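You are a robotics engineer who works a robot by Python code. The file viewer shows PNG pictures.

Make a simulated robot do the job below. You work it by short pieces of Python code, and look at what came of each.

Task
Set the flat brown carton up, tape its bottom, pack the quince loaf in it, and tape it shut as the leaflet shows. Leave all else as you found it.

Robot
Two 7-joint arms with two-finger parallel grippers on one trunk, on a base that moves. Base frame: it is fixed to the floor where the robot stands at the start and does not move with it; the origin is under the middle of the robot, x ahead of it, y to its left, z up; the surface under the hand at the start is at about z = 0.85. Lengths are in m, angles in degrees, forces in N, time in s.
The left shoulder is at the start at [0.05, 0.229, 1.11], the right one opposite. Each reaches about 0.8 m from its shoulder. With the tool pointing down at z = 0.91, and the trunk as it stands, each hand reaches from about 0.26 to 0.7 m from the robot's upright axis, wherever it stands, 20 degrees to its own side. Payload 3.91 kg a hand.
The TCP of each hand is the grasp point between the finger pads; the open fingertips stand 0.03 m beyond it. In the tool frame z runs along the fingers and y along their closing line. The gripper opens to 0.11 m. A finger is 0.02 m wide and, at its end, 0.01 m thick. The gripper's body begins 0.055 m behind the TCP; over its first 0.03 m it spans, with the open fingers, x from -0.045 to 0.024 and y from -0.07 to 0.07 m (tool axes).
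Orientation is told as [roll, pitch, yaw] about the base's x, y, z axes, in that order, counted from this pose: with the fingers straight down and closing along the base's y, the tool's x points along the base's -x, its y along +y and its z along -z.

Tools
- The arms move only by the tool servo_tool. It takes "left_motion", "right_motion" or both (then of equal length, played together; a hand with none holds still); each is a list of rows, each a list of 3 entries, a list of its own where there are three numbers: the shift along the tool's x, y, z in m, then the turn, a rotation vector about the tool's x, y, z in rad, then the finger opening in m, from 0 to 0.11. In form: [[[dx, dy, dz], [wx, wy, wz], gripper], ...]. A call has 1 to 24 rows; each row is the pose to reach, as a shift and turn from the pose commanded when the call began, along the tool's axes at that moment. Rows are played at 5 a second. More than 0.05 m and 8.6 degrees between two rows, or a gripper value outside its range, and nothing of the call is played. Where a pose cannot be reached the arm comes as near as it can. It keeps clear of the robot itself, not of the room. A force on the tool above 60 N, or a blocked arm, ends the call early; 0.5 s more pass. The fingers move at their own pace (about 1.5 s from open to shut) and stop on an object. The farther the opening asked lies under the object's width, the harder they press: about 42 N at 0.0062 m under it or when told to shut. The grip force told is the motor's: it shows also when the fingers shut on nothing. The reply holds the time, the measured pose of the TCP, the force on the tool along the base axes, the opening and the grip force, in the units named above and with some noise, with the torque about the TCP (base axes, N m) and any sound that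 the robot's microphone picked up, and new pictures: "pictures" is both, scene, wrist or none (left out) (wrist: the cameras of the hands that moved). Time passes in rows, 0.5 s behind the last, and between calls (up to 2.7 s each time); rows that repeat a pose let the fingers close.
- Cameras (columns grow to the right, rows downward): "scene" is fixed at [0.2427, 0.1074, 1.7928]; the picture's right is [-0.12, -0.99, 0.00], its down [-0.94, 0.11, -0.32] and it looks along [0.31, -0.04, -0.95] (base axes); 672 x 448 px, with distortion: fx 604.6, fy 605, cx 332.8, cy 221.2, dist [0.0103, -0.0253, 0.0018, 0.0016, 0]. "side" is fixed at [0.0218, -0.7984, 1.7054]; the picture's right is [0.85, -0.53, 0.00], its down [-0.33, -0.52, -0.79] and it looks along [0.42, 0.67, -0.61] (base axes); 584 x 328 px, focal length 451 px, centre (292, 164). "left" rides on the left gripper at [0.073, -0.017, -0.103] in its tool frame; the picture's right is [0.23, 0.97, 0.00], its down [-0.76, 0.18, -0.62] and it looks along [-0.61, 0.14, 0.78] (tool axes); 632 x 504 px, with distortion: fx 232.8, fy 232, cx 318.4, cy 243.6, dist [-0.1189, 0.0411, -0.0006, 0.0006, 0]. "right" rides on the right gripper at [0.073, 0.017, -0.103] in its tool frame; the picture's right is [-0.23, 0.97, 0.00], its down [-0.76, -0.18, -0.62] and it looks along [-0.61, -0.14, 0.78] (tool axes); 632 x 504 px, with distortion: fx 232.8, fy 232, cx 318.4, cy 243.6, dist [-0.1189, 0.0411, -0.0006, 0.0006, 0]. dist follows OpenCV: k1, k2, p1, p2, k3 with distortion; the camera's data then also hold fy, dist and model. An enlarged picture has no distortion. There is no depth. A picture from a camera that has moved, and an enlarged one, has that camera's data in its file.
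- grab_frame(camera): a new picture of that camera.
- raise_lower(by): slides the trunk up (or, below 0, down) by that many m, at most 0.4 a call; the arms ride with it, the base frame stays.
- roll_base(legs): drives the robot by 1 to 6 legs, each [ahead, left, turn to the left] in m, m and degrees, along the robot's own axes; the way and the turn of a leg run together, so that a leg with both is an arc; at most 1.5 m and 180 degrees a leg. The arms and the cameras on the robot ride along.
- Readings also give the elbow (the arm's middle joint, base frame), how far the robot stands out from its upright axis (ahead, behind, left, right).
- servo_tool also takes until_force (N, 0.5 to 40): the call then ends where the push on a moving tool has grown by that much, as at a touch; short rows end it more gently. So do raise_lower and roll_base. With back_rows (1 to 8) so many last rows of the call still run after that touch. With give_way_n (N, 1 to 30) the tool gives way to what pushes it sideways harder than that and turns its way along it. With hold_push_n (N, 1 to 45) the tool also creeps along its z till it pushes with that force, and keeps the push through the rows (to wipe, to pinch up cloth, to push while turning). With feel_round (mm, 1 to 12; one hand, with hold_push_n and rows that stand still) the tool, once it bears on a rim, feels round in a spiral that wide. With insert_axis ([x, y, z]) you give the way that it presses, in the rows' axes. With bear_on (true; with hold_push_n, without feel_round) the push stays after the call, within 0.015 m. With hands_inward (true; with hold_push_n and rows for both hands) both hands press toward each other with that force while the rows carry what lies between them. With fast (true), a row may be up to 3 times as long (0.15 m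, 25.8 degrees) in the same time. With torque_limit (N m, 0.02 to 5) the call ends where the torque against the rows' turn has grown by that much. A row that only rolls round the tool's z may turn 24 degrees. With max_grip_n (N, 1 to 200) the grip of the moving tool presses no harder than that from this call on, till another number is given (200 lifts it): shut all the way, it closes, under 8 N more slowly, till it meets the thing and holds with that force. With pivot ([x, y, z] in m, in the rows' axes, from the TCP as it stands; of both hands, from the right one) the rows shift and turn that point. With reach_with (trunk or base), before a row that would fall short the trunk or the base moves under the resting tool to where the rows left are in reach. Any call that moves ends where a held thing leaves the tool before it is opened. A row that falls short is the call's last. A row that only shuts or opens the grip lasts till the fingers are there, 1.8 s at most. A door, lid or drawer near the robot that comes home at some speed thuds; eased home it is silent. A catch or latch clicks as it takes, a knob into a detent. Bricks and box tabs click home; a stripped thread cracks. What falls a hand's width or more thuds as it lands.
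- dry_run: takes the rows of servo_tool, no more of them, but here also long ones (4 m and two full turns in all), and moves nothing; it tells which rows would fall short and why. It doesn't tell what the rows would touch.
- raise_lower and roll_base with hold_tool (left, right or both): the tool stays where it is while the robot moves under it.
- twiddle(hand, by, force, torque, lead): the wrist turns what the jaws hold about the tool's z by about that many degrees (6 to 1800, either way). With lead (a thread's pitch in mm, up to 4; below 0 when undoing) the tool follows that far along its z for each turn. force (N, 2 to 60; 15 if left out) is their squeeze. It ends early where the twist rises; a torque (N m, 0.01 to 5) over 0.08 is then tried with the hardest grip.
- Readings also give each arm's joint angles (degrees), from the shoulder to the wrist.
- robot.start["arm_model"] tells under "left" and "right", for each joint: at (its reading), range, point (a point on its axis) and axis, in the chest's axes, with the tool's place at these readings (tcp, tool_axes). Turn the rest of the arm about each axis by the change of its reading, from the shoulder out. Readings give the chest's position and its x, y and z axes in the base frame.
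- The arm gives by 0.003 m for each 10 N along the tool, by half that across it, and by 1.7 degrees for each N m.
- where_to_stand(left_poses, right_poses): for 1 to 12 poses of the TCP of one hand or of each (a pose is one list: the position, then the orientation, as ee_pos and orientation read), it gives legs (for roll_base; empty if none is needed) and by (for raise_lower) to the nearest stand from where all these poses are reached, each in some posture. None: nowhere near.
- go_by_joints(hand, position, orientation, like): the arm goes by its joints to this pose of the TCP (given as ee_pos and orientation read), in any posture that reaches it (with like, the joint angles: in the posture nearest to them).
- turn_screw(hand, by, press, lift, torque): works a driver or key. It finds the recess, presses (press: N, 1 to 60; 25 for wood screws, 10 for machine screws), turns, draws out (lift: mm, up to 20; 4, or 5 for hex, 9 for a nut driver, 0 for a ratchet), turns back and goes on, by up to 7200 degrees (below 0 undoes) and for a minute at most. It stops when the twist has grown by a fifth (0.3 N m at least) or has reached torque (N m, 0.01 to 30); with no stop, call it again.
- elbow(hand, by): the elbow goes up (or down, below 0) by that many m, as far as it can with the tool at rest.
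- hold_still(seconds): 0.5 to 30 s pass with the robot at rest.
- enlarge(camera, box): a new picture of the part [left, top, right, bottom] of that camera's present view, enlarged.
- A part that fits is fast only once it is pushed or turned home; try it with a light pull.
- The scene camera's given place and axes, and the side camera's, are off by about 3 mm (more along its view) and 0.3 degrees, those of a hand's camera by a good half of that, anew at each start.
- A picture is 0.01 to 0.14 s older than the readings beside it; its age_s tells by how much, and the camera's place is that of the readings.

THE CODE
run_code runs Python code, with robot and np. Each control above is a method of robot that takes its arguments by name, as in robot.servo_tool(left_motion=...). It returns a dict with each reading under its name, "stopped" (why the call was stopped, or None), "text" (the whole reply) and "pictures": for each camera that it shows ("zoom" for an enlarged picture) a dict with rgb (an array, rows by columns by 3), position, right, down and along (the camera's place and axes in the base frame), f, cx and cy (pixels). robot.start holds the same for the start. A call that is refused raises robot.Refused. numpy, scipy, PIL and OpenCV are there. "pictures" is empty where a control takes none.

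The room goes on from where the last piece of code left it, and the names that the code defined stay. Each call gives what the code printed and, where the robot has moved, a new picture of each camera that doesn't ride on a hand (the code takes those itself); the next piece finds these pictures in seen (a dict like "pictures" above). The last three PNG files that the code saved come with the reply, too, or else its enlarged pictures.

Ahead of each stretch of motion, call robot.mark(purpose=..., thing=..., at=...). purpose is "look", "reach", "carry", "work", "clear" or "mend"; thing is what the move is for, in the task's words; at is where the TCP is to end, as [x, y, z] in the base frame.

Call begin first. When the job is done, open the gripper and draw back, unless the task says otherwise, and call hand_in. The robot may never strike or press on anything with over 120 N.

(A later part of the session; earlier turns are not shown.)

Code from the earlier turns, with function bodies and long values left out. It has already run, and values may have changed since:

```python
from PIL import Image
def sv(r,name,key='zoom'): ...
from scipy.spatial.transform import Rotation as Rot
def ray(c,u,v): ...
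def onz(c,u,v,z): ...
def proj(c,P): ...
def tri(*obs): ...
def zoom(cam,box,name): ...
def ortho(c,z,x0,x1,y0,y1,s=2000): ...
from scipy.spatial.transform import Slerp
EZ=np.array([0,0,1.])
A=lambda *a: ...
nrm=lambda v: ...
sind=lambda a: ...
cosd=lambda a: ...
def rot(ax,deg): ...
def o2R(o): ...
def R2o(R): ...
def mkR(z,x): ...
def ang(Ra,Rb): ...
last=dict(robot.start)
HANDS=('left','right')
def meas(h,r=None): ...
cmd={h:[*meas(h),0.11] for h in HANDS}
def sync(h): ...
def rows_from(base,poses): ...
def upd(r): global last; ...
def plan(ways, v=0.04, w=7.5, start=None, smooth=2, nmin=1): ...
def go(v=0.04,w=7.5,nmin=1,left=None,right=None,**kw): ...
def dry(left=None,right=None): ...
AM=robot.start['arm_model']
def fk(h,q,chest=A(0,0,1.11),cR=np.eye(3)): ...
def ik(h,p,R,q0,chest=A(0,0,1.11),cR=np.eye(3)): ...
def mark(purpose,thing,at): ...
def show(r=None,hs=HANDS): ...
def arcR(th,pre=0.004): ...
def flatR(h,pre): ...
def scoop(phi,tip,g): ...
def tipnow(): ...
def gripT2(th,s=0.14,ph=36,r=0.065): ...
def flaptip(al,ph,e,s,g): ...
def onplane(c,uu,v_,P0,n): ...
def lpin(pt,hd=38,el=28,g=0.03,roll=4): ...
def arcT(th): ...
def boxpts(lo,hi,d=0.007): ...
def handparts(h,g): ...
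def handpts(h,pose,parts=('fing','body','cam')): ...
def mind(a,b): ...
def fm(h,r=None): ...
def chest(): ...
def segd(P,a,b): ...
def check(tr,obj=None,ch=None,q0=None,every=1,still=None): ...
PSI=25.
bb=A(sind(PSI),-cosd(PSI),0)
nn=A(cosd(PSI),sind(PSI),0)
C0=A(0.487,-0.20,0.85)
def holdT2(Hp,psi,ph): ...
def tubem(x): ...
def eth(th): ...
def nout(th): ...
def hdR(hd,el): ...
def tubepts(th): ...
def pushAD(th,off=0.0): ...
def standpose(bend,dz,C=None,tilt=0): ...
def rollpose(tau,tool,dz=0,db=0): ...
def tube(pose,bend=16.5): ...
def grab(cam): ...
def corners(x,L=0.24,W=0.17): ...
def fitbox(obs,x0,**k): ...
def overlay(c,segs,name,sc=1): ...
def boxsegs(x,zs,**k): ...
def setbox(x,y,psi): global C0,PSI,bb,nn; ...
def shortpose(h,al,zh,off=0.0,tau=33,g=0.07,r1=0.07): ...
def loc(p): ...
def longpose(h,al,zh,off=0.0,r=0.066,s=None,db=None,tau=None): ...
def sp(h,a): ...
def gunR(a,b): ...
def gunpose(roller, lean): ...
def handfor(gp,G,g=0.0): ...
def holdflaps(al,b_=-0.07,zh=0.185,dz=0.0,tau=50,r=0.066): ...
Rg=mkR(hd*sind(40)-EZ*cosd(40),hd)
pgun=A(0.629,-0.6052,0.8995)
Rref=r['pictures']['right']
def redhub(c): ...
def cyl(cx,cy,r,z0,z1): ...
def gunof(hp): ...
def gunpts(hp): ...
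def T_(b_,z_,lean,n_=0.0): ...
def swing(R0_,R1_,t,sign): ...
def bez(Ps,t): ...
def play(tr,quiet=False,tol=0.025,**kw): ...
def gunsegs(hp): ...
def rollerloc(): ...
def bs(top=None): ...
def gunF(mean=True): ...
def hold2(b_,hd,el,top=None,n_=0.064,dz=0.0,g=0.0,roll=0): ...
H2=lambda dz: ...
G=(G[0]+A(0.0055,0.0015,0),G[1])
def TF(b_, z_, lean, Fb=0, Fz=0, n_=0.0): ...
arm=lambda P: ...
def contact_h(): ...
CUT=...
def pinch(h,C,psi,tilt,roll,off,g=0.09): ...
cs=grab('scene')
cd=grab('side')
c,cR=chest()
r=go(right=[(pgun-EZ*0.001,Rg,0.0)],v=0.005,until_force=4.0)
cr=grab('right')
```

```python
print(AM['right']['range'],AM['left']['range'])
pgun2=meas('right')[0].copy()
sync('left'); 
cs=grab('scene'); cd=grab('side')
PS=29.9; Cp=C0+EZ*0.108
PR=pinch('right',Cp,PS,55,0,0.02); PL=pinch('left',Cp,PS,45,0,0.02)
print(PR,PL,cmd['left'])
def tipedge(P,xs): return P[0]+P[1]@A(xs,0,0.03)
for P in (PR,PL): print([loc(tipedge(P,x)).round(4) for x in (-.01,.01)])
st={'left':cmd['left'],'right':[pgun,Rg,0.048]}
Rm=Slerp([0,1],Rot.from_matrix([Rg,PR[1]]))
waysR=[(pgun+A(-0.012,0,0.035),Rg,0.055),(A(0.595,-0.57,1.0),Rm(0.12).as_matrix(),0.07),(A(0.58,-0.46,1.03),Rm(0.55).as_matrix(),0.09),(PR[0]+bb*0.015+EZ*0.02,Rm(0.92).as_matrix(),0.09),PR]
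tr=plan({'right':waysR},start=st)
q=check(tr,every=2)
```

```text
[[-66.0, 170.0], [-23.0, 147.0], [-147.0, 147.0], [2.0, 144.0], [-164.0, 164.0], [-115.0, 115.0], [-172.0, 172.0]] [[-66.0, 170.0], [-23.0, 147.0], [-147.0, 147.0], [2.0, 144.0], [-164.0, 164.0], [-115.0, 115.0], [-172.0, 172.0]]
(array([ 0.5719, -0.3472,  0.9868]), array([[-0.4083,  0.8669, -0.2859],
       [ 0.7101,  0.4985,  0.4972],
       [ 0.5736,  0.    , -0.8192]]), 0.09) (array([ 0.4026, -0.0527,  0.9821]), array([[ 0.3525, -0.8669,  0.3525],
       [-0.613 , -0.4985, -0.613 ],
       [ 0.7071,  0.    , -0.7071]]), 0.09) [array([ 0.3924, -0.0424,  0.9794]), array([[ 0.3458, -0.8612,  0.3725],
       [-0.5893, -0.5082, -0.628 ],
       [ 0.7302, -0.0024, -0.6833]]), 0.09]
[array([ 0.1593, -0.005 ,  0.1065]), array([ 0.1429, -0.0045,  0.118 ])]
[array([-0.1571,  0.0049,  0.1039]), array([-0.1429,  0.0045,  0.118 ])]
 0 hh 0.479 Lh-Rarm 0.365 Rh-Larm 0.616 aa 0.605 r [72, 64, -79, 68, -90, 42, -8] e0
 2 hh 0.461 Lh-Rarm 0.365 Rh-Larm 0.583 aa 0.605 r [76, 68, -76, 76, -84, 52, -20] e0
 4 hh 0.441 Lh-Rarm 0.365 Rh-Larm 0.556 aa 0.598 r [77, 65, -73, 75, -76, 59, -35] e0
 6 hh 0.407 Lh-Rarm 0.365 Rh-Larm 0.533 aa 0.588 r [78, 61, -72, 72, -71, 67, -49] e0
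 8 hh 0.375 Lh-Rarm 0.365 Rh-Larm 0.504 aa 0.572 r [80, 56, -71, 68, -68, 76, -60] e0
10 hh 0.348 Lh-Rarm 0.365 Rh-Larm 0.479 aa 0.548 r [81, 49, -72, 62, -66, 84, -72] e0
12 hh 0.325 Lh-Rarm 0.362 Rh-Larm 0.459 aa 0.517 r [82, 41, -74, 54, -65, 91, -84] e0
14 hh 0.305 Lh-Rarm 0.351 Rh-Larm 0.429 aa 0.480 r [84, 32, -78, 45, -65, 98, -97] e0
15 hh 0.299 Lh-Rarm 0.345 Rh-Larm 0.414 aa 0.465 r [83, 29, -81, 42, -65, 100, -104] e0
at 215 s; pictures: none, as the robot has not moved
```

```python
def pin(h,C,psi,tilt,roll,off,g=0.09):
    b=A(sind(psi),-cosd(psi),0); d=b if h=='left' else -b
    Rr=rot(b,-roll); R0_=Rr@mkR(d,EZ); R=Rr@rot(np.cross(EZ,d),tilt)@mkR(d,EZ)
    xs=0.01*np.sign(tilt)
    return (C-d*(0.123+off)+R0_[:,0]*xs-R@A(xs,0,0.03),R,g)
print(np.allclose(pin('right',Cp,PS,55,0,.02)[0],PR[0]), pin('right',Cp,PS,0,90,0)[1][:,0])
from scipy.interpolate import PchipInterpolator as PCH
# s: x,y,z,psi,tiltL,tiltR,roll
K=np.array([[0,  C0[0],C0[1],0.108,PS,45,55,0],
            [2,  C0[0],C0[1],0.128,PS-1,40,47,0],
            [7,  0.485,-0.17,0.175,20,15,15,12],
            [12, 0.485,-0.14,0.19,12,-5,-10,45],
            [19, 0.485,-0.14,0.19,12,-15,-25,100],
            [26, 0.487,-0.165,0.18,21,-30,-40,155],
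            [31, 0.490,-0.197,0.135,31,-42,-52,178],
            [34, 0.491,-0.203,0.095,33,-45,-55,180]])
sp=PCH(K[:,0],K[:,1:])
def fliptr(off,ss):
    tr={'left':[],'right':[]}
    for s in ss:
        x,y,z,ps,tl,trr,ro=sp(s); C=A(x,y,0.85+z)
        tr['left'].append(pin('left',C,ps,tl,ro,off)); tr['right'].append(pin('right',C,ps,trr,ro,off))
    return tr
ss=np.linspace(0,34,38)
tr=fliptr(-0.005,ss)
print('max step',[max(ang(a[1],b[1]) for a,b in zip(tr[h][:-1],tr[h][1:])) for h in tr])
q2=check(tr,q0=q,every=2)
LO=boxpts((0.43,-0.63,0.858),(0.482,-0.44,0.937)); GU=gunpts((pgun,Rg))
BX=boxpts((-.123,-.09,-.108),(.123,.09,.08),0.02)
for i in range(0,38,3):
    x,y,z,ps,tl,trr,ro=sp(ss[i]); b=A(sind(ps),-cosd(ps),0); n=A(cosd(ps),sind(ps),0)
    B=BX@(rot(b,-ro)@np.c_[b,n,EZ]).T+A(x,y,.85+z); H=handpts('right',tr['right'][i])
    print(i,'loaf %.3f gun %.3f handz %.3f boxz %.3f boxx %.3f'%(mind(H,LO),mind(H,GU),min(H[:,2].min(),handpts('left',tr['left'][i])[:,2].min())-.85,B[:,2].min()-.85,B[:,0].min()))
```

```text
True [0.8669 0.4985 0.    ]
max step [np.float64(8.416821401119641), np.float64(8.899256341768863)]
 0 hh 0.236 Lh-Rarm 0.330 Rh-Larm 0.346 aa 0.421 l [78, 50, -89, 127, -117, 45, 24] e0 r [83, 31, -81, 51, -63, 96, -99] e0
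 2 hh 0.236 Lh-Rarm 0.331 Rh-Larm 0.377 aa 0.441 l [78, 53, -88, 128, -117, 41, 21] e0 r [84, 31, -82, 46, -56, 99, -101] e0
 4 hh 0.236 Lh-Rarm 0.333 Rh-Larm 0.395 aa 0.474 l [76, 58, -87, 127, -109, 31, 12] e0 r [83, 30, -82, 41, -47, 103, -100] e0
 6 hh 0.236 Lh-Rarm 0.347 Rh-Larm 0.404 aa 0.519 l [67, 63, -79, 123, -78, 23, -21] e0 r [80, 31, -81, 40, -35, 104, -94] e0
 8 hh 0.236 Lh-Rarm 0.371 Rh-Larm 0.408 aa 0.556 l [50, 62, -61, 117, -51, 27, -47] e0 r [76, 34, -80, 45, -24, 100, -86] e0
10 hh 0.236 Lh-Rarm 0.403 Rh-Larm 0.410 aa 0.579 l [39, 60, -51, 111, -34, 34, -56] e0 r [71, 40, -78, 55, -14, 91, -75] e0
12 hh 0.236 Lh-Rarm 0.410 Rh-Larm 0.410 aa 0.580 l [35, 59, -47, 108, -24, 37, -54] e0 r [66, 46, -78, 67, -6, 79, -65] e0
14 hh 0.236 Lh-Rarm 0.409 Rh-Larm 0.410 aa 0.577 l [33, 60, -48, 109, -18, 33, -47] e0 r [64, 50, -79, 74, 0, 70, -55] e0
16 hh 0.236 Lh-Rarm 0.407 Rh-Larm 0.410 aa 0.573 l [33, 62, -50, 112, -13, 28, -37] e0 r [65, 54, -82, 81, 3, 62, -44] e0
18 hh 0.236 Lh-Rarm 0.405 Rh-Larm 0.409 aa 0.568 l [36, 65, -54, 115, -9, 23, -25] e0 r [68, 58, -85, 87, 4, 54, -30] e0
20 hh 0.236 Lh-Rarm 0.403 Rh-Larm 0.408 aa 0.562 l [43, 68, -62, 119, -7, 17, -11] e0 r [73, 61, -90, 93, 2, 47, -14] e0
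22 hh 0.236 Lh-Rarm 0.400 Rh-Larm 0.407 aa 0.554 l [56, 70, -74, 122, -5, 10, 5] e0 r [82, 63, -98, 96, -3, 41, 7] e0
24 hh 0.236 Lh-Rarm 0.396 Rh-Larm 0.405 aa 0.543 l [81, 71, -99, 127, 1, 1, 19] e0 r [93, 61, -107, 95, -11, 43, 30] e0
26 hh 0.236 Lh-Rarm 0.392 Rh-Larm 0.402 aa 0.530 l [102, 67, -118, 131, 18, -8, 24] e0 r [101, 56, -113, 89, -17, 51, 49] e0
28 hh 0.236 Lh-Rarm 0.378 Rh-Larm 0.398 aa 0.514 l [111, 62, -124, 132, 35, -14, 26] e0 r [104, 50, -116, 80, -21, 61, 62] e0
30 hh 0.236 Lh-Rarm 0.360 Rh-Larm 0.394 aa 0.493 l [112, 57, -122, 132, 48, -21, 30] e0 r [104, 42, -117, 70, -25, 72, 69] e0
32 hh 0.236 Lh-Rarm 0.335 Rh-Larm 0.388 aa 0.457 l [109, 52, -118, 131, 55, -28, 36] e0 r [102, 34, -117, 56, -29, 84, 71] e0
34 hh 0.236 Lh-Rarm 0.314 Rh-Larm 0.383 aa 0.425 l [104, 49, -115, 130, 56, -32, 41] e0 r [99, 28, -116, 48, -32, 90, 70] e0
36 hh 0.236 Lh-Rarm 0.305 Rh-Larm 0.377 aa 0.406 l [99, 47, -113, 128, 53, -34, 44] e0 r [96, 26, -116, 44, -36, 91, 69] e0
37 hh 0.236 Lh-Rarm 0.305 Rh-Larm 0.375 aa 0.402 l [97, 46, -112, 128, 51, -35, 45] e0 r [94, 25, -115, 43, -37, 90, 68] e0
0 loaf 0.088 gun 0.181 handz 0.104 boxz 0.000 boxx 0.349
3 loaf 0.091 gun 0.174 handz 0.129 boxz 0.027 boxx 0.350
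6 loaf 0.090 gun 0.158 handz 0.148 boxz 0.047 boxx 0.344
9 loaf 0.090 gun 0.115 handz 0.128 boxz 0.050 boxx 0.334
12 loaf 0.061 gun 0.112 handz 0.099 boxz 0.049 boxx 0.324
15 loaf 0.031 gun 0.115 handz 0.089 boxz 0.057 boxx 0.323
18 loaf 0.046 gun 0.128 handz 0.106 boxz 0.083 boxx 0.340
21 loaf 0.056 gun 0.158 handz 0.122 boxz 0.085 boxx 0.337
24 loaf 0.080 gun 0.169 handz 0.128 boxz 0.068 boxx 0.319
27 loaf 0.100 gun 0.171 handz 0.135 boxz 0.067 boxx 0.320
30 loaf 0.119 gun 0.164 handz 0.148 boxz 0.070 boxx 0.332
33 loaf 0.113 gun 0.144 handz 0.134 boxz 0.058 boxx 0.345
36 loaf 0.096 gun 0.122 handz 0.104 boxz 0.028 boxx 0.348
at 215 s; pictures: none, as the robot has not moved
```

```python
K=np.array([[0,  C0[0],C0[1],0.108,PS,45,-55,0],
            [2,  C0[0],C0[1]+0.002,0.130,PS-2,42,-50,0],
            [7,  0.49,-0.16,0.18,12,15,-30,14],
            [12, 0.495,-0.13,0.195,2,-2,-20,48],
            [19, 0.495,-0.13,0.195,0,-12,-8,102],
            [26, 0.495,-0.15,0.185,8,-28,14,152],
            [31, 0.492,-0.188,0.15,23,-40,40,175],
            [35, 0.491,-0.203,0.097,33,-45,55,180]])
sp=PCH(K[:,0],K[:,1:])
def fliptr(off,ss):
    tr={'left':[],'right':[]}
    for s in ss:
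        x,y,z,ps,tl,trr,ro=sp(s); C=A(x,y,0.85+z)
        tr['left'].append(pin('left',C,ps,tl,-ro,off)); tr['right'].append(pin('right',C,ps,trr,180-ro,off))
    return tr
PR=pin('right',Cp,PS,-55,180,0.02)
Rm=Slerp([0,1],Rot.from_matrix([Rg,PR[1]]))
waysR=[(pgun+A(-0.012,0,0.035),Rg,0.055),(A(0.595,-0.57,1.0),Rm(0.12).as_matrix(),0.07),(A(0.58,-0.46,1.02),Rm(0.55).as_matrix(),0.09),(PR[0]+bb*0.02+EZ*0.012,Rm(0.92).as_matrix(),0.09),PR]
tr0=plan({'right':waysR},start=st)
q=check(tr0,every=2)
print([ (round(mind(handpts('right',p),LO),3),round(mind(handpts('right',p),GU),3)) for p in tr0['right']])
ss=np.linspace(0,35,41)
tr=fliptr(-0.005,ss)
print('max step',[max(ang(a[1],b[1]) for a,b in zip(tr[h][:-1],tr[h][1:])) for h in tr])
q2=check(tr,q0=q,every=2)
for i in range(0,41,3):
    x,y,z,ps,tl,trr,ro=sp(ss[i]); b=A(sind(ps),-cosd(ps),0); n=A(cosd(ps),sind(ps),0)
    B=BX@(rot(b,ro)@np.c_[b,n,EZ]).T+A(x,y,.85+z); H=handpts('right',tr['right'][i])
    print(i,'loaf %.3f gun %.3f handz %.3f boxz %.3f boxx %.3f %.3f'%(mind(H,LO),mind(H,GU),min(H[:,2].min(),handpts('left',tr['left'][i])[:,2].min())-.85,B[:,2].min()-.85,B[:,0].min(),B[:,0].max()),[round(mind(B,handpts(h,tr[h][i],('body','cam'))),3) for h in HANDS])
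```

```text
0 hh 0.479 Lh-Rarm 0.365 Rh-Larm 0.616 aa 0.604 r [72, 64, -79, 68, -91, 42, -7] e0
 2 hh 0.446 Lh-Rarm 0.365 Rh-Larm 0.564 aa 0.586 r [81, 65, -79, 77, -96, 59, 12] e0
 4 hh 0.416 Lh-Rarm 0.365 Rh-Larm 0.529 aa 0.562 r [85, 59, -80, 75, -94, 71, 26] e0
 6 hh 0.395 Lh-Rarm 0.365 Rh-Larm 0.503 aa 0.542 r [87, 53, -81, 71, -90, 81, 38] e0
 8 hh 0.380 Lh-Rarm 0.365 Rh-Larm 0.479 aa 0.524 r [89, 47, -82, 65, -84, 89, 48] e0
10 hh 0.359 Lh-Rarm 0.362 Rh-Larm 0.465 aa 0.504 r [89, 40, -83, 56, -77, 94, 57] e0
12 hh 0.330 Lh-Rarm 0.354 Rh-Larm 0.456 aa 0.481 r [88, 33, -85, 46, -69, 97, 65] e0
14 hh 0.299 Lh-Rarm 0.346 Rh-Larm 0.441 aa 0.466 r [85, 29, -85, 43, -61, 98, 75] e0
[(np.float64(0.05), np.float64(0.014)), (np.float64(0.072), np.float64(0.028)), (np.float64(0.094), np.float64(0.057)), (np.float64(0.096), np.float64(0.058)), (np.float64(0.1), np.float64(0.065)), (np.float64(0.099), np.float64(0.077)), (np.float64(0.091), np.float64(0.09)), (np.float64(0.083), np.float64(0.105)), (np.float64(0.077), np.float64(0.121)), (np.float64(0.071), np.float64(0.133)), (np.float64(0.066), np.float64(0.147)), (np.float64(0.065), np.float64(0.139)), (np.float64(0.071), np.float64(0.128)), (np.float64(0.079), np.float64(0.118)), (np.float64(0.08), np.float64(0.109))]
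max step [np.float64(7.853047869135216), np.float64(7.8130373094947885)]
 0 hh 0.236 Lh-Rarm 0.332 Rh-Larm 0.375 aa 0.421 l [78, 50, -89, 127, -117, 45, 24] e0 r [85, 32, -86, 51, -60, 95, 80] e0
 2 hh 0.236 Lh-Rarm 0.338 Rh-Larm 0.383 aa 0.439 l [79, 52, -88, 127, -113, 43, 19] e0 r [86, 33, -86, 51, -55, 96, 81] e0
 4 hh 0.236 Lh-Rarm 0.365 Rh-Larm 0.391 aa 0.481 l [79, 57, -87, 126, -104, 34, 5] e0 r [85, 37, -85, 56, -49, 93, 85] e0
 6 hh 0.236 Lh-Rarm 0.390 Rh-Larm 0.402 aa 0.528 l [69, 63, -78, 121, -77, 26, -35] e0 r [82, 46, -81, 68, -43, 83, 88] e0
 8 hh 0.236 Lh-Rarm 0.398 Rh-Larm 0.408 aa 0.553 l [51, 61, -59, 113, -51, 33, -75] e0 r [78, 52, -78, 80, -39, 71, 86] e0
10 hh 0.236 Lh-Rarm 0.401 Rh-Larm 0.410 aa 0.565 l [42, 56, -48, 104, -40, 44, -99] e0 r [73, 57, -75, 89, -37, 59, 80] e0
12 hh 0.236 Lh-Rarm 0.403 Rh-Larm 0.410 aa 0.572 l [40, 50, -42, 94, -36, 57, -117] e0 r [67, 61, -71, 98, -36, 48, 69] e0
14 hh 0.237 Lh-Rarm 0.406 Rh-Larm 0.411 aa 0.576 l [40, 45, -38, 86, -36, 67, -132] e0 r [59, 62, -65, 101, -33, 43, 52] e0
16 hh 0.237 Lh-Rarm 0.409 Rh-Larm 0.411 aa 0.579 l [41, 40, -35, 81, -38, 74, -144] e0 r [51, 61, -58, 101, -29, 42, 35] e0
18 hh 0.237 Lh-Rarm 0.411 Rh-Larm 0.411 aa 0.580 l [41, 36, -31, 78, -43, 80, -156] e0 r [45, 59, -52, 99, -27, 44, 18] e0
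20 hh 0.237 Lh-Rarm 0.411 Rh-Larm 0.411 aa 0.581 l [41, 31, -25, 75, -50, 87, -166] e0 r [41, 55, -47, 96, -27, 49, 2] e0
22 hh 0.237 Lh-Rarm 0.411 Rh-Larm 0.406 aa 0.576 l [40, 19, -7, 73, -68, 102, -172] e0 r [40, 52, -44, 92, -28, 55, -11] e0
24 hh 0.237 Lh-Rarm 0.411 Rh-Larm 0.384 aa 0.550 l [40, 6, 10, 79, -87, 115, -172] e24 r [42, 48, -43, 86, -31, 65, -22] e0
26 hh 0.236 Lh-Rarm 0.410 Rh-Larm 0.385 aa 0.559 l [40, 7, 8, 88, -89, 115, -172] e53 r [47, 44, -43, 78, -35, 75, -34] e0
28 hh 0.236 Lh-Rarm 0.410 Rh-Larm 0.390 aa 0.562 l [39, 13, 1, 97, -90, 109, -172] e75 r [53, 41, -45, 70, -40, 85, -45] e0
30 hh 0.236 Lh-Rarm 0.406 Rh-Larm 0.380 aa 0.539 l [41, 27, -16, 107, -90, 92, -172] e85 r [59, 38, -48, 63, -45, 93, -55] e0
32 hh 0.236 Lh-Rarm 0.389 Rh-Larm 0.365 aa 0.503 l [64, 53, -60, 119, -90, 53, -172] e72 r [67, 35, -54, 55, -50, 100, -68] e0
34 hh 0.236 Lh-Rarm 0.364 Rh-Larm 0.376 aa 0.481 l [105, 54, -113, 123, -90, 24, -172] e37 r [75, 33, -62, 49, -56, 104, -82] e0
36 hh 0.236 Lh-Rarm 0.342 Rh-Larm 0.384 aa 0.460 l [110, 51, -120, 123, -90, 22, -172] e6 r [80, 31, -70, 46, -59, 104, -92] e0
38 hh 0.236 Lh-Rarm 0.317 Rh-Larm 0.366 aa 0.431 l [105, 48, -117, 126, -112, 27, -150] e0 r [82, 29, -77, 44, -61, 101, -99] e0
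40 hh 0.236 Lh-Rarm 0.299 Rh-Larm 0.346 aa 0.402 l [97, 46, -112, 128, -128, 35, -135] e0 r [83, 27, -82, 43, -64, 99, -105] e0
0 loaf 0.092 gun 0.126 handz 0.104 boxz 0.000 boxx 0.349 0.627 [np.float64(0.045), np.float64(0.025)]
3 loaf 0.105 gun 0.133 handz 0.131 boxz 0.028 boxx 0.352 0.624 [np.float64(0.051), np.float64(0.031)]
6 loaf 0.090 gun 0.152 handz 0.152 boxz 0.048 boxx 0.357 0.624 [np.float64(0.066), np.float64(0.043)]
9 loaf 0.064 gun 0.172 handz 0.136 boxz 0.053 boxx 0.361 0.629 [np.float64(0.076), np.float64(0.054)]
12 loaf 0.060 gun 0.187 handz 0.118 boxz 0.053 boxx 0.366 0.639 [np.float64(0.08), np.float64(0.06)]
15 loaf 0.064 gun 0.186 handz 0.106 boxz 0.060 boxx 0.375 0.638 [np.float64(0.078), np.float64(0.066)]
18 loaf 0.064 gun 0.168 handz 0.112 boxz 0.083 boxx 0.396 0.622 [np.float64(0.075), np.float64(0.069)]
21 loaf 0.061 gun 0.149 handz 0.117 boxz 0.096 boxx 0.404 0.614 [np.float64(0.072), np.float64(0.073)]
24 loaf 0.056 gun 0.137 handz 0.108 boxz 0.077 boxx 0.381 0.634 [np.float64(0.067), np.float64(0.079)]
27 loaf 0.076 gun 0.139 handz 0.115 boxz 0.070 boxx 0.366 0.643 [np.float64(0.061), np.float64(0.079)]
30 loaf 0.106 gun 0.154 handz 0.134 boxz 0.072 boxx 0.362 0.641 [np.float64(0.053), np.float64(0.073)]
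33 loaf 0.107 gun 0.164 handz 0.150 boxz 0.071 boxx 0.358 0.634 [np.float64(0.044), np.float64(0.063)]
36 loaf 0.100 gun 0.180 handz 0.136 boxz 0.059 boxx 0.354 0.631 [np.float64(0.037), np.float64(0.05)]
39 loaf 0.092 gun 0.176 handz 0.106 boxz 0.030 boxx 0.350 0.632 [np.float64(0.032), np.float64(0.036)]
at 215 s; pictures: none, as the robot has not moved
```

```python
def piv(C,psi,off,tilt=42,yaw=10,g=0.0):
    b=A(sind(psi),-cosd(psi),0); R=rot(EZ,yaw)@rot(np.cross(EZ,b),tilt)@mkR(b,EZ)
    ys=0.01*np.sign(R[:,1]@b)
    return (C-b*(0.123+off)-R@A(0.01,ys,0.03),R,g)
ZC=0.115; Cp=C0+EZ*ZC
K=np.array([[0,  C0[0],C0[1],ZC,PS,-55,0],
            [2,  C0[0],C0[1]+0.002,ZC+.022,PS-1,-49,0],
            [7,  0.486,-0.172,0.18,19,-30,18],
            [12, 0.485,-0.15,0.192,13,-20,52],
            [19, 0.485,-0.145,0.192,11,-8,104],
            [26, 0.485,-0.16,0.18,15,16,152],
            [31, 0.489,-0.192,0.14,26,42,175],
            [35, 0.491,-0.203,0.09,33,54,180]])
sp=PCH(K[:,0],K[:,1:])
def fliptr(offL,offR,ss):
    tr={'left':[],'right':[]}
    for s in ss:
        x,y,z,ps,trr,ro=sp(s); C=A(x,y,0.85+z)
        tr['left'].append(piv(C,ps,offL)); tr['right'].append(pin('right',C,ps,trr,180-ro,offR))
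    return tr
PR=pin('right',Cp,PS,-55,180,0.012); PL=piv(Cp,PS,0.012)
ss=np.linspace(0,35,39)
tr=fliptr(-0.005,-0.005,ss)
print('max step',[max(ang(a[1],b[1]) for a,b in zip(tr[h][:-1],tr[h][1:])) for h in tr])
q2=check(tr,q0=q,every=3)
BX=boxpts((-.123,-.09,-ZC),(.123,.09,.188-ZC),0.01)
for i in range(0,39,3):
    x,y,z,ps,trr,ro=sp(ss[i]); b=A(sind(ps),-cosd(ps),0); n=A(cosd(ps),sind(ps),0)
    B=BX@(rot(b,ro)@np.c_[b,n,EZ]).T+A(x,y,.85+z); H=handpts('right',tr['right'][i])
    print(i,'loaf %.3f gun %.3f handz %.3f boxz %.3f boxx %.3f %.3f'%(mind(H,LO),mind(H,GU),min(H[:,2].min(),handpts('left',tr['left'][i])[:,2].min())-.85,B[:,2].min()-.85,B[:,0].min(),B[:,0].max()),[round(mind(B,handpts(h,tr[h][i],('body','cam'))),3) for h in HANDS])
zs=zoom('scene',[400,80,672,350],'z.png'); overlay(zs,bs(),'a.png')
zd=zoom('side',[240,140,410,300],'z.png'); overlay(zd,bs(),'b.png')
```

```text
max step [np.float64(2.415236089761189), np.float64(7.99928441197093)]
 0 hh 0.240 Lh-Rarm 0.332 Rh-Larm 0.378 aa 0.424 l [72, 50, -86, 130, -134, 50, 40] e0 r [86, 32, -86, 51, -59, 95, 81] e0
 3 hh 0.240 Lh-Rarm 0.334 Rh-Larm 0.379 aa 0.442 l [76, 52, -84, 130, -124, 50, 35] e0 r [87, 33, -86, 48, -51, 98, 80] e0
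 6 hh 0.240 Lh-Rarm 0.376 Rh-Larm 0.380 aa 0.492 l [81, 57, -82, 126, -106, 46, 16] e0 r [82, 43, -81, 63, -41, 86, 80] e0
 9 hh 0.240 Lh-Rarm 0.400 Rh-Larm 0.376 aa 0.512 l [81, 59, -80, 122, -92, 47, -1] e0 r [75, 51, -75, 76, -35, 74, 71] e0
12 hh 0.240 Lh-Rarm 0.404 Rh-Larm 0.371 aa 0.524 l [81, 60, -78, 118, -83, 48, -12] e0 r [66, 55, -68, 85, -31, 63, 51] e0
15 hh 0.240 Lh-Rarm 0.406 Rh-Larm 0.368 aa 0.534 l [81, 60, -77, 116, -80, 49, -16] e0 r [57, 54, -60, 85, -27, 61, 28] e0
18 hh 0.240 Lh-Rarm 0.407 Rh-Larm 0.366 aa 0.542 l [80, 60, -77, 115, -78, 50, -19] e0 r [51, 51, -54, 82, -25, 66, 5] e0
21 hh 0.240 Lh-Rarm 0.408 Rh-Larm 0.367 aa 0.546 l [80, 60, -77, 115, -78, 50, -19] e0 r [50, 45, -50, 75, -27, 75, -16] e0
24 hh 0.240 Lh-Rarm 0.408 Rh-Larm 0.367 aa 0.544 l [80, 60, -77, 116, -80, 49, -17] e0 r [55, 39, -49, 64, -32, 88, -35] e0
27 hh 0.240 Lh-Rarm 0.402 Rh-Larm 0.370 aa 0.528 l [80, 60, -78, 119, -85, 47, -11] e0 r [63, 35, -54, 53, -38, 100, -54] e0
30 hh 0.240 Lh-Rarm 0.378 Rh-Larm 0.374 aa 0.496 l [79, 58, -80, 122, -96, 45, 2] e0 r [73, 32, -63, 46, -46, 105, -73] e0
33 hh 0.240 Lh-Rarm 0.340 Rh-Larm 0.377 aa 0.449 l [75, 54, -81, 128, -117, 47, 24] e0 r [81, 29, -76, 42, -53, 105, -93] e0
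36 hh 0.240 Lh-Rarm 0.323 Rh-Larm 0.369 aa 0.421 l [69, 50, -82, 130, -133, 51, 38] e0 r [84, 28, -84, 42, -57, 100, -103] e0
38 hh 0.240 Lh-Rarm 0.315 Rh-Larm 0.356 aa 0.403 l [63, 48, -82, 130, -142, 53, 44] e0 r [84, 26, -88, 41, -59, 97, -107] e0
0 loaf 0.095 gun 0.131 handz 0.100 boxz 0.000 boxx 0.349 0.627 [np.float64(0.038), np.float64(0.031)]
3 loaf 0.110 gun 0.134 handz 0.130 boxz 0.029 boxx 0.350 0.626 [np.float64(0.038), np.float64(0.036)]
6 loaf 0.103 gun 0.142 handz 0.153 boxz 0.041 boxx 0.346 0.635 [np.float64(0.038), np.float64(0.047)]
9 loaf 0.084 gun 0.147 handz 0.138 boxz 0.042 boxx 0.342 0.646 [np.float64(0.041), np.float64(0.055)]
12 loaf 0.078 gun 0.152 handz 0.131 boxz 0.046 boxx 0.344 0.655 [np.float64(0.042), np.float64(0.061)]
15 loaf 0.057 gun 0.143 handz 0.129 boxz 0.062 boxx 0.357 0.650 [np.float64(0.04), np.float64(0.066)]
18 loaf 0.053 gun 0.130 handz 0.122 boxz 0.094 boxx 0.384 0.628 [np.float64(0.038), np.float64(0.07)]
21 loaf 0.046 gun 0.122 handz 0.107 boxz 0.085 boxx 0.368 0.642 [np.float64(0.038), np.float64(0.075)]
24 loaf 0.074 gun 0.117 handz 0.107 boxz 0.073 boxx 0.350 0.653 [np.float64(0.033), np.float64(0.08)]
27 loaf 0.103 gun 0.128 handz 0.121 boxz 0.072 boxx 0.343 0.650 [np.float64(0.029), np.float64(0.076)]
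30 loaf 0.110 gun 0.157 handz 0.144 boxz 0.073 boxx 0.345 0.640 [np.float64(0.038), np.float64(0.067)]
33 loaf 0.099 gun 0.174 handz 0.131 boxz 0.063 boxx 0.348 0.633 [np.float64(0.038), np.float64(0.052)]
36 loaf 0.091 gun 0.174 handz 0.100 boxz 0.040 boxx 0.349 0.632 [np.float64(0.038), np.float64(0.04)]
at 215 s; pictures: a.png, z.png, b.png
```

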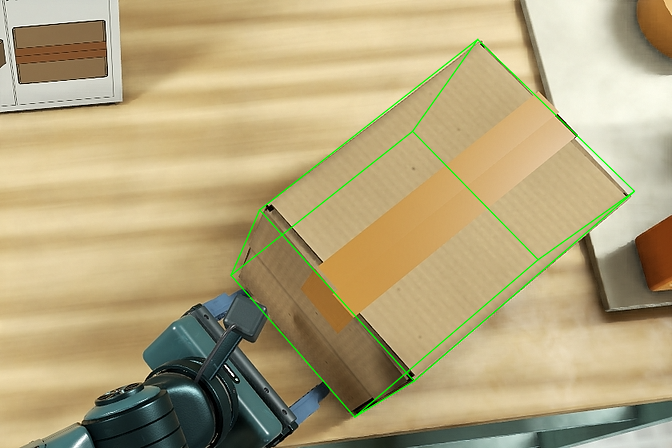

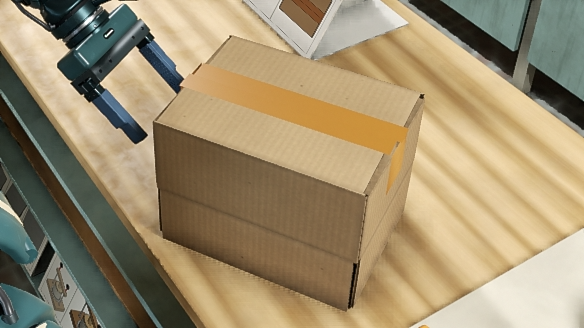

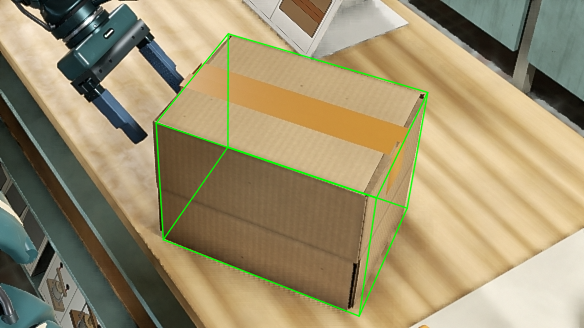

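```python
mark('clear','tape gun',pgun+A(-0.012,0,0.035))
p_,R_=cmd['right'][0],cmd['right'][1]
r=play({'right':[(p_,R_,0.048)]},pictures='wrist'); Rrel=r['pictures']['right']; prel=meas('right')
Rm=Slerp([0,1],Rot.from_matrix([Rg,PR[1]]))
waysR=[(pgun+A(-0.012,0,0.035),Rg,0.055),(A(0.595,-0.57,1.0),Rm(0.12).as_matrix(),0.07),(A(0.58,-0.46,1.02),Rm(0.55).as_matrix(),0.09),(PR[0]+bb*0.025+EZ*0.01,Rm(0.92).as_matrix(),0.09),PR]
tr0=plan({'right':waysR}); n=len(tr0['right'])
sync('left'); tr0.update(plan({'left':[PL]},nmin=n))
mark('reach','carton',PR[0])
if last['right_width']>0.04:
    r=play(tr0,pictures='wrist')
    Image.fromarray(np.hstack([r['pictures']['left']['rgb'],r['pictures']['right']['rgb']])).save('c.png')
Image.fromarray(np.hstack([Rrel['rgb'],Rref['rgb']])).save('b.png')
```

```text
right p [ 0.6277 -0.6062  0.8965] o [   0.1   40.  -171.3] F [-0.1  0.   0.2] T [ 0.   -0.03 -0.01] w 0.0478 g 0.1 q [ 68.  59. -80.  61. -88.  38. -11.] err [-1.3 -1.  -2. ]
t 217.0 stopped None chest [0.0003, -0.1253, 1.1744] {'left_mean force': [0.03, 0.17, 0.01], 'right_mean force': [0.17, 0.14, -0.25]}
right p [ 0.5648 -0.3402  0.992 ] o [  0.2 -34.7 119.7] F [ 0.8 -0.1  0. ] T [ 0.02 -0.02 -0.03] w 0.0901 g 0.0 q [ 82.  30. -77.  47. -67. 100.  79.] err [-3.1  0.  -1.8]
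left p [ 0.4097 -0.056   0.9796] o [  0.4  47.6 130. ] F [ 0.7 -1.   0.3] T [-0.01 -0.01  0.  ] w 0.0001 g 29.4 q [  74.   54.  -88.  132. -132.   48.   39.] err [-0.1 -0.5  2. ]
t 220.4 stopped None chest [-0.0008, -0.1254, 1.1744] {}
at 220 s; pictures: scene, side, c.png, b.png
```

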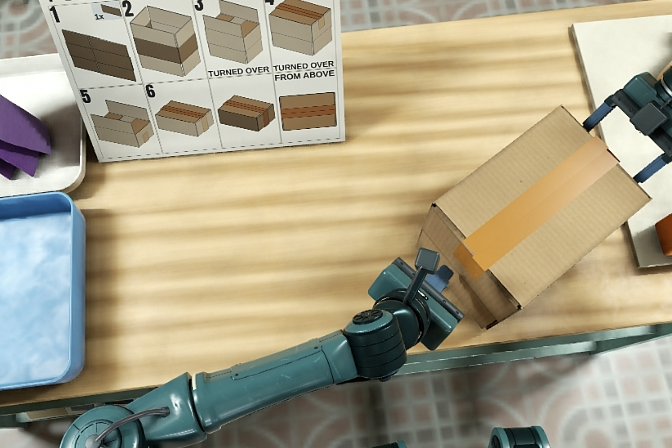

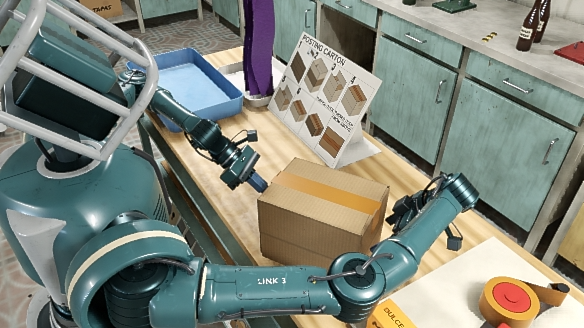

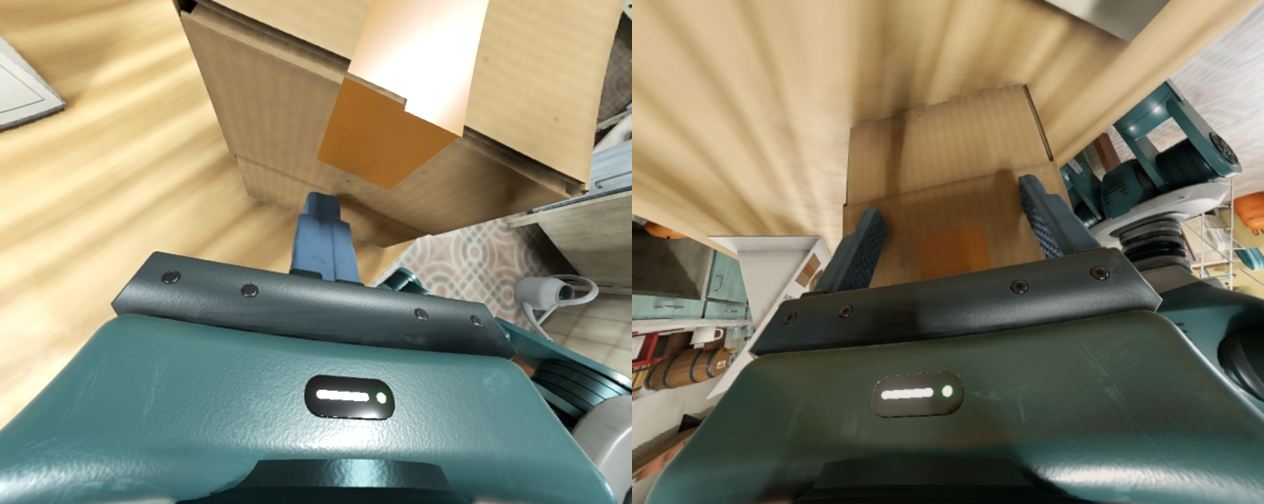

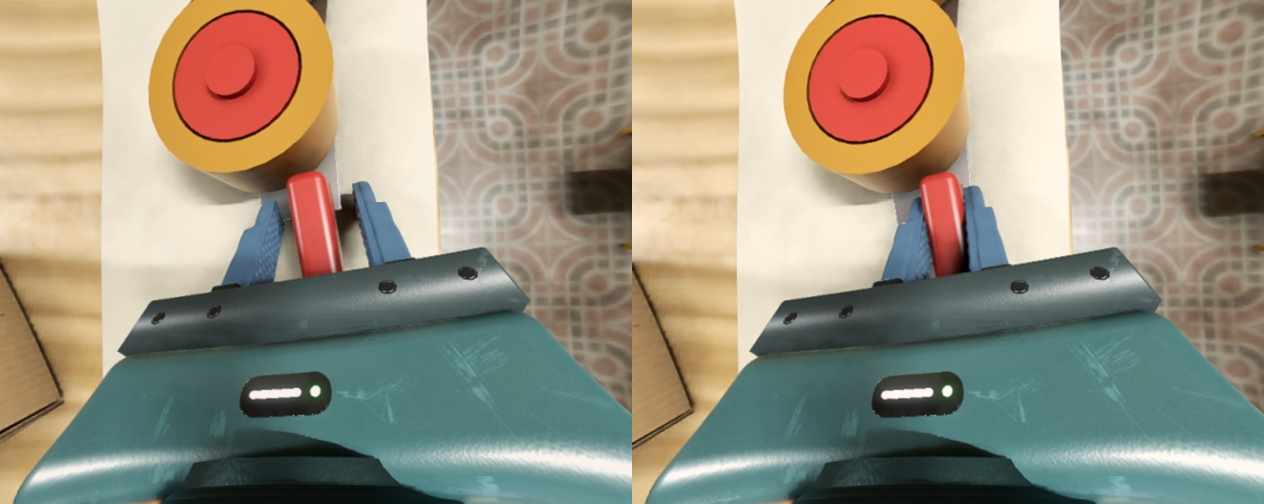

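```python
tr=fliptr(-0.006,-0.006,ss)
mark('reach','carton',tr['right'][0][0])
r=go(left=[tr['left'][0]],right=[tr['right'][0]],v=0.006)
def FF(): return {h:(np.array(last[h+'_ft_force'])@np.c_[bb,nn,EZ]).round(1) for h in HANDS}
print(FF())
dry(tr['left'][2:27:2],tr['right'][2:27:2])
```

```text
left p [ 0.4161 -0.0683  0.9794] o [  0.3  47.2 130.2] F [-8.3 12.   2.9] T [ 0.11  0.06 -0.06] w 0.0001 g 29.6 q [  74.   51.  -87.  130. -132.   49.   40.] err [-2.6  2.8  1.8]
right p [ 0.5599 -0.331   0.9937] o [  0.3 -34.4 119.1] F [  5.7 -13.5   1.1] T [-0.24 -0.14  0.04] w 0.0901 g 0.0 q [ 82.  32. -77.  51. -67.  98.  83.] err [ 0.9 -6.4 -0.1]
t 221.4 stopped None chest [-0.0011, -0.1255, 1.1744] {}
{'left': array([-14.6,  -0.8,   2.9]), 'right': array([14.5, -2.2,  1.1])}
every row is in reach
at 221 s; pictures: scene, side
```

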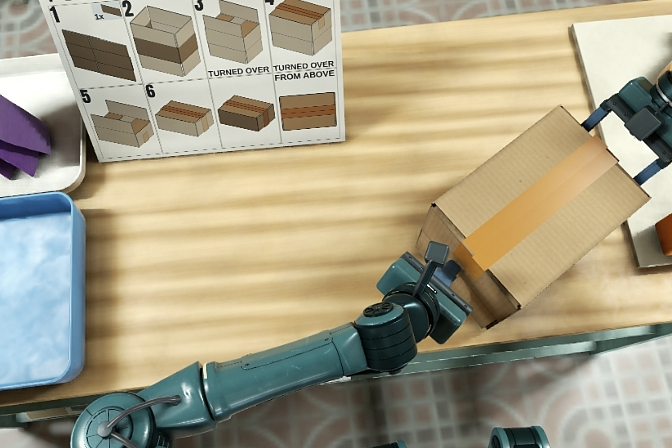

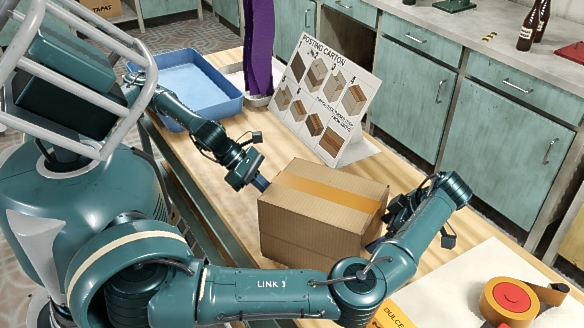

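```python
tr=fliptr(-0.0055,-0.0055,ss)
mark('carry','carton',tr['right'][-1][0])
r=play({h:tr[h][1:15] for h in tr},pictures='wrist'); print(FF())
Image.fromarray(np.hstack([r['pictures']['left']['rgb'],r['pictures']['right']['rgb']])).save('c.png')
dry(tr['left'][16::2],tr['right'][16::2])
```

```text
left p [0.4593 0.0017 1.0558] o [ -0.2  47.1 112.7] F [-1.7 11.  -0.7] T [ 0.17 -0.04  0.02] w 0.0001 g 28.7 q [ 85.  61. -82. 116. -79.  49. -16.] err [1.8 5.3 1.2]
right p [ 0.5104 -0.3007  1.0454] o [-79.  -29.9 170.4] F [ 1.4 -9.9 -0.3] T [-0.04  0.05  0.03] w 0.0901 g 0.1 q [ 50.  52. -48.  86. -38.  64.  42.] err [ 1.2 -4.4 -1.8]
t 224.6 stopped None chest [0.0006, -0.1253, 1.1719] {}
{'left': array([-10.3,   4.3,  -0.7]), 'right': array([ 9.2, -4. , -0.3])}
every row is in reach
at 225 s; pictures: scene, side, c.png
```

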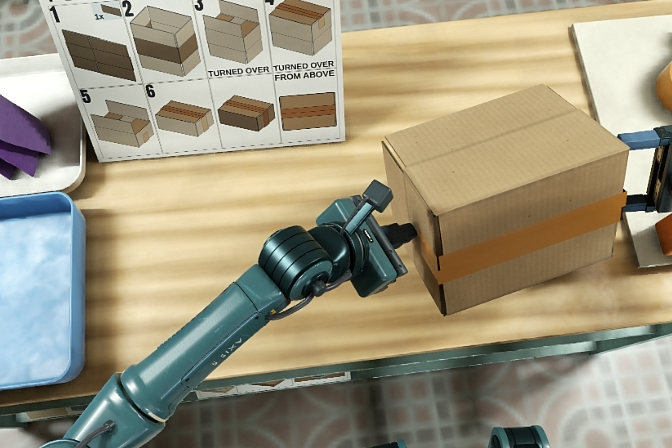

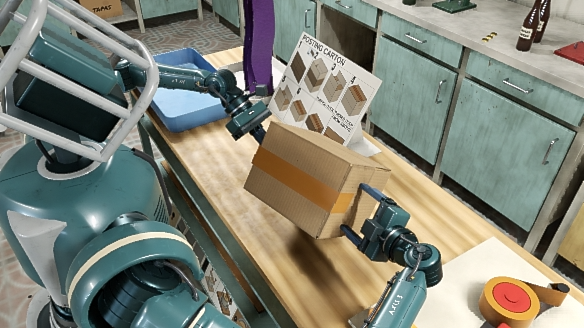

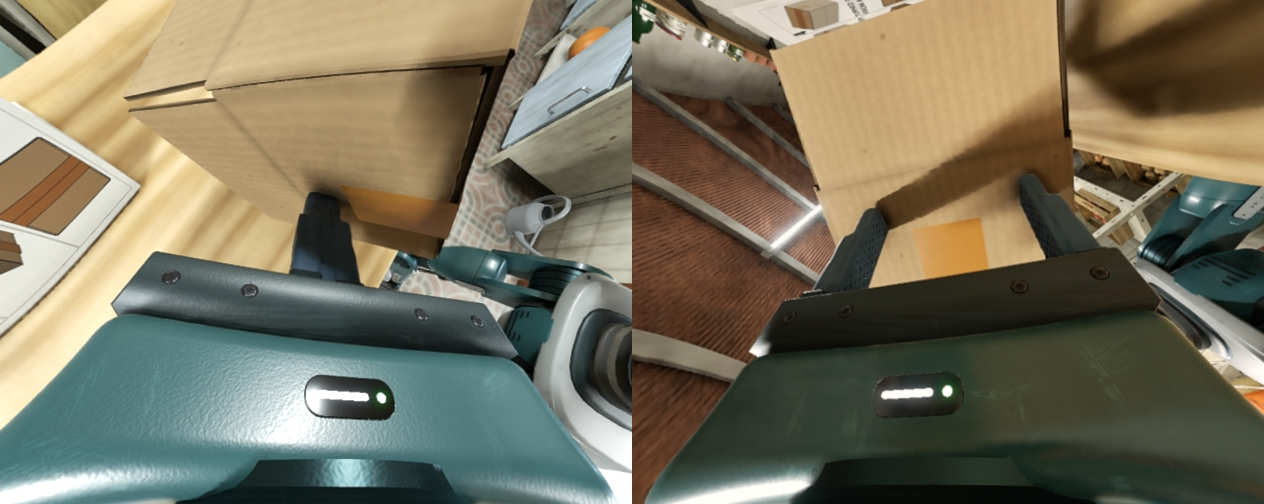

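```python
tr=fliptr(-0.006,-0.006,ss)
r=play({h:tr[h][15:] for h in tr},pictures='wrist'); print(FF())
Image.fromarray(np.hstack([r['pictures']['left']['rgb'],r['pictures']['right']['rgb']])).save('c.png')
setbox(0.491,-0.203,31.5)
S=[(a+EZ*0.017,b+EZ*0.017) for a,b in boxsegs([C0[0],C0[1],PSI,90],[0,0.102,0.188],L=.246,W=.176)]
zs=zoom('scene',[400,80,672,350],'a.png'); overlay(zs,S,'a.png')
zd=zoom('side',[240,140,410,300],'b.png'); overlay(zd,S,'b.png')
```

```text
left p [ 0.413  -0.0726  0.9529] o [ -0.2  47.  133. ] F [-6.4 11.4 -1.4] T [0.21 0.09 0.02] w 0.0001 g 28.9 q [  71.   49.  -90.  130. -141.   51.   48.] err [-1.8  4.3  0.3]
right p [ 0.5693 -0.3288  0.9682] o [ -0.1  35.4 -57.9] F [  7.  -11.9   0.8] T [-0.2  -0.13 -0.02] w 0.0901 g 0.0 q [  75.   25.  -60.   42.  -82.  106. -104.] err [ 0.6 -6.1 -0.2]
t 229.8 stopped None chest [0.0005, -0.1253, 1.1721] {}
{'left': array([-13.1,   0.5,  -1.4]), 'right': array([13.8, -0.3,  0.8])}
at 230 s; pictures: scene, side, c.png, a.png, b.png
```

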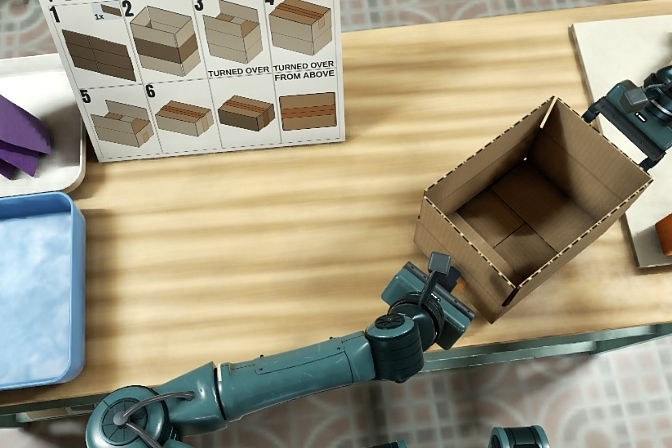

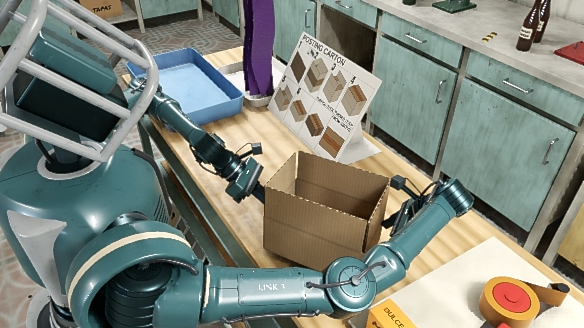

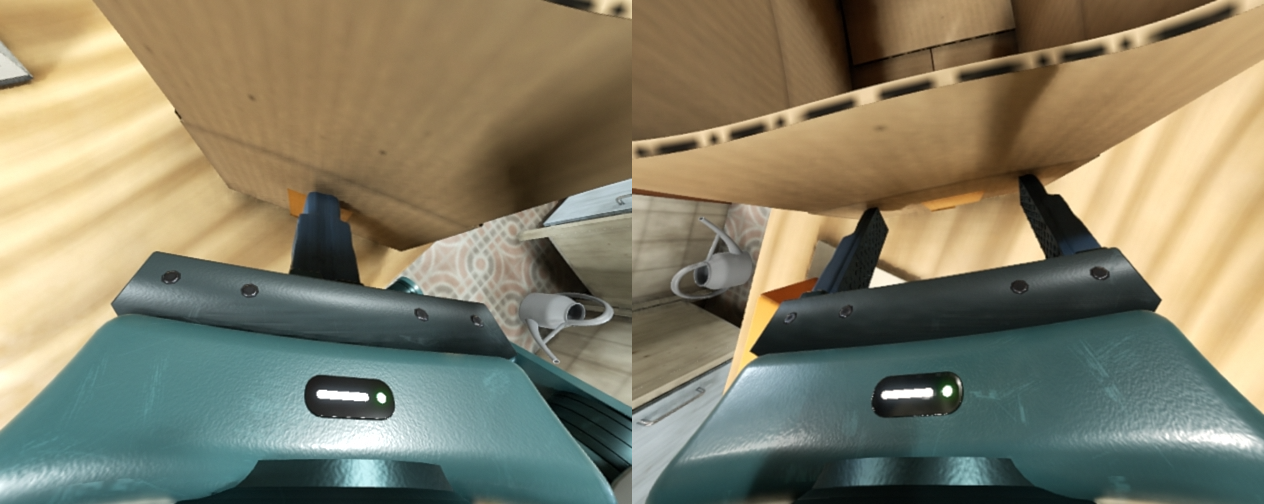

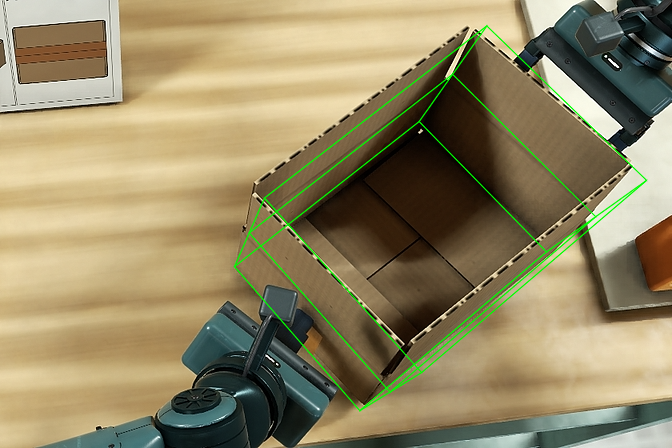

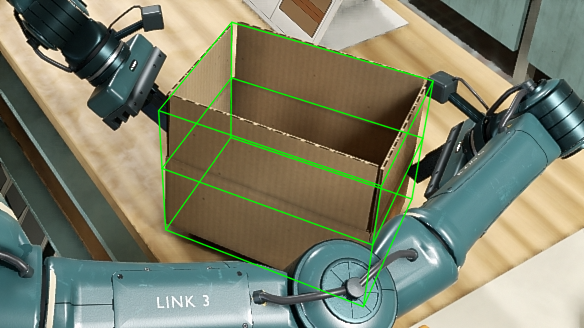

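```python
Cd=A(0.491,-0.203,0.85+0.0725)
r=go(left=[piv(Cd,33,-0.0045)],right=[pin('right',Cd,33,54,0,-0.0045)],v=0.006); print(FF())
```

```text
left p [ 0.4137 -0.0726  0.9357] o [ -0.1  47.3 132.8] F [-5.1  8.6  0.4] T [ 0.08  0.07 -0.03] w 0.0001 g 29.1 q [  68.   49.  -90.  129. -145.   50.   48.] err [-0.3  3.   0.6]
right p [ 0.5707 -0.3291  0.951 ] o [  0.   35.6 -57.6] F [ 4.9 -7.6  0.3] T [-0.13 -0.12 -0.04] w 0.0901 g 0.2 q [  74.   24.  -60.   40.  -83.  104. -106.] err [ 1.2 -5.1  0.1]
t 230.9 stopped None chest [0.0003, -0.1254, 1.1721] {}
{'left': array([-10. ,   0.1,   0.4]), 'right': array([9. , 0.2, 0.3])}
at 231 s; pictures: scene, side
```

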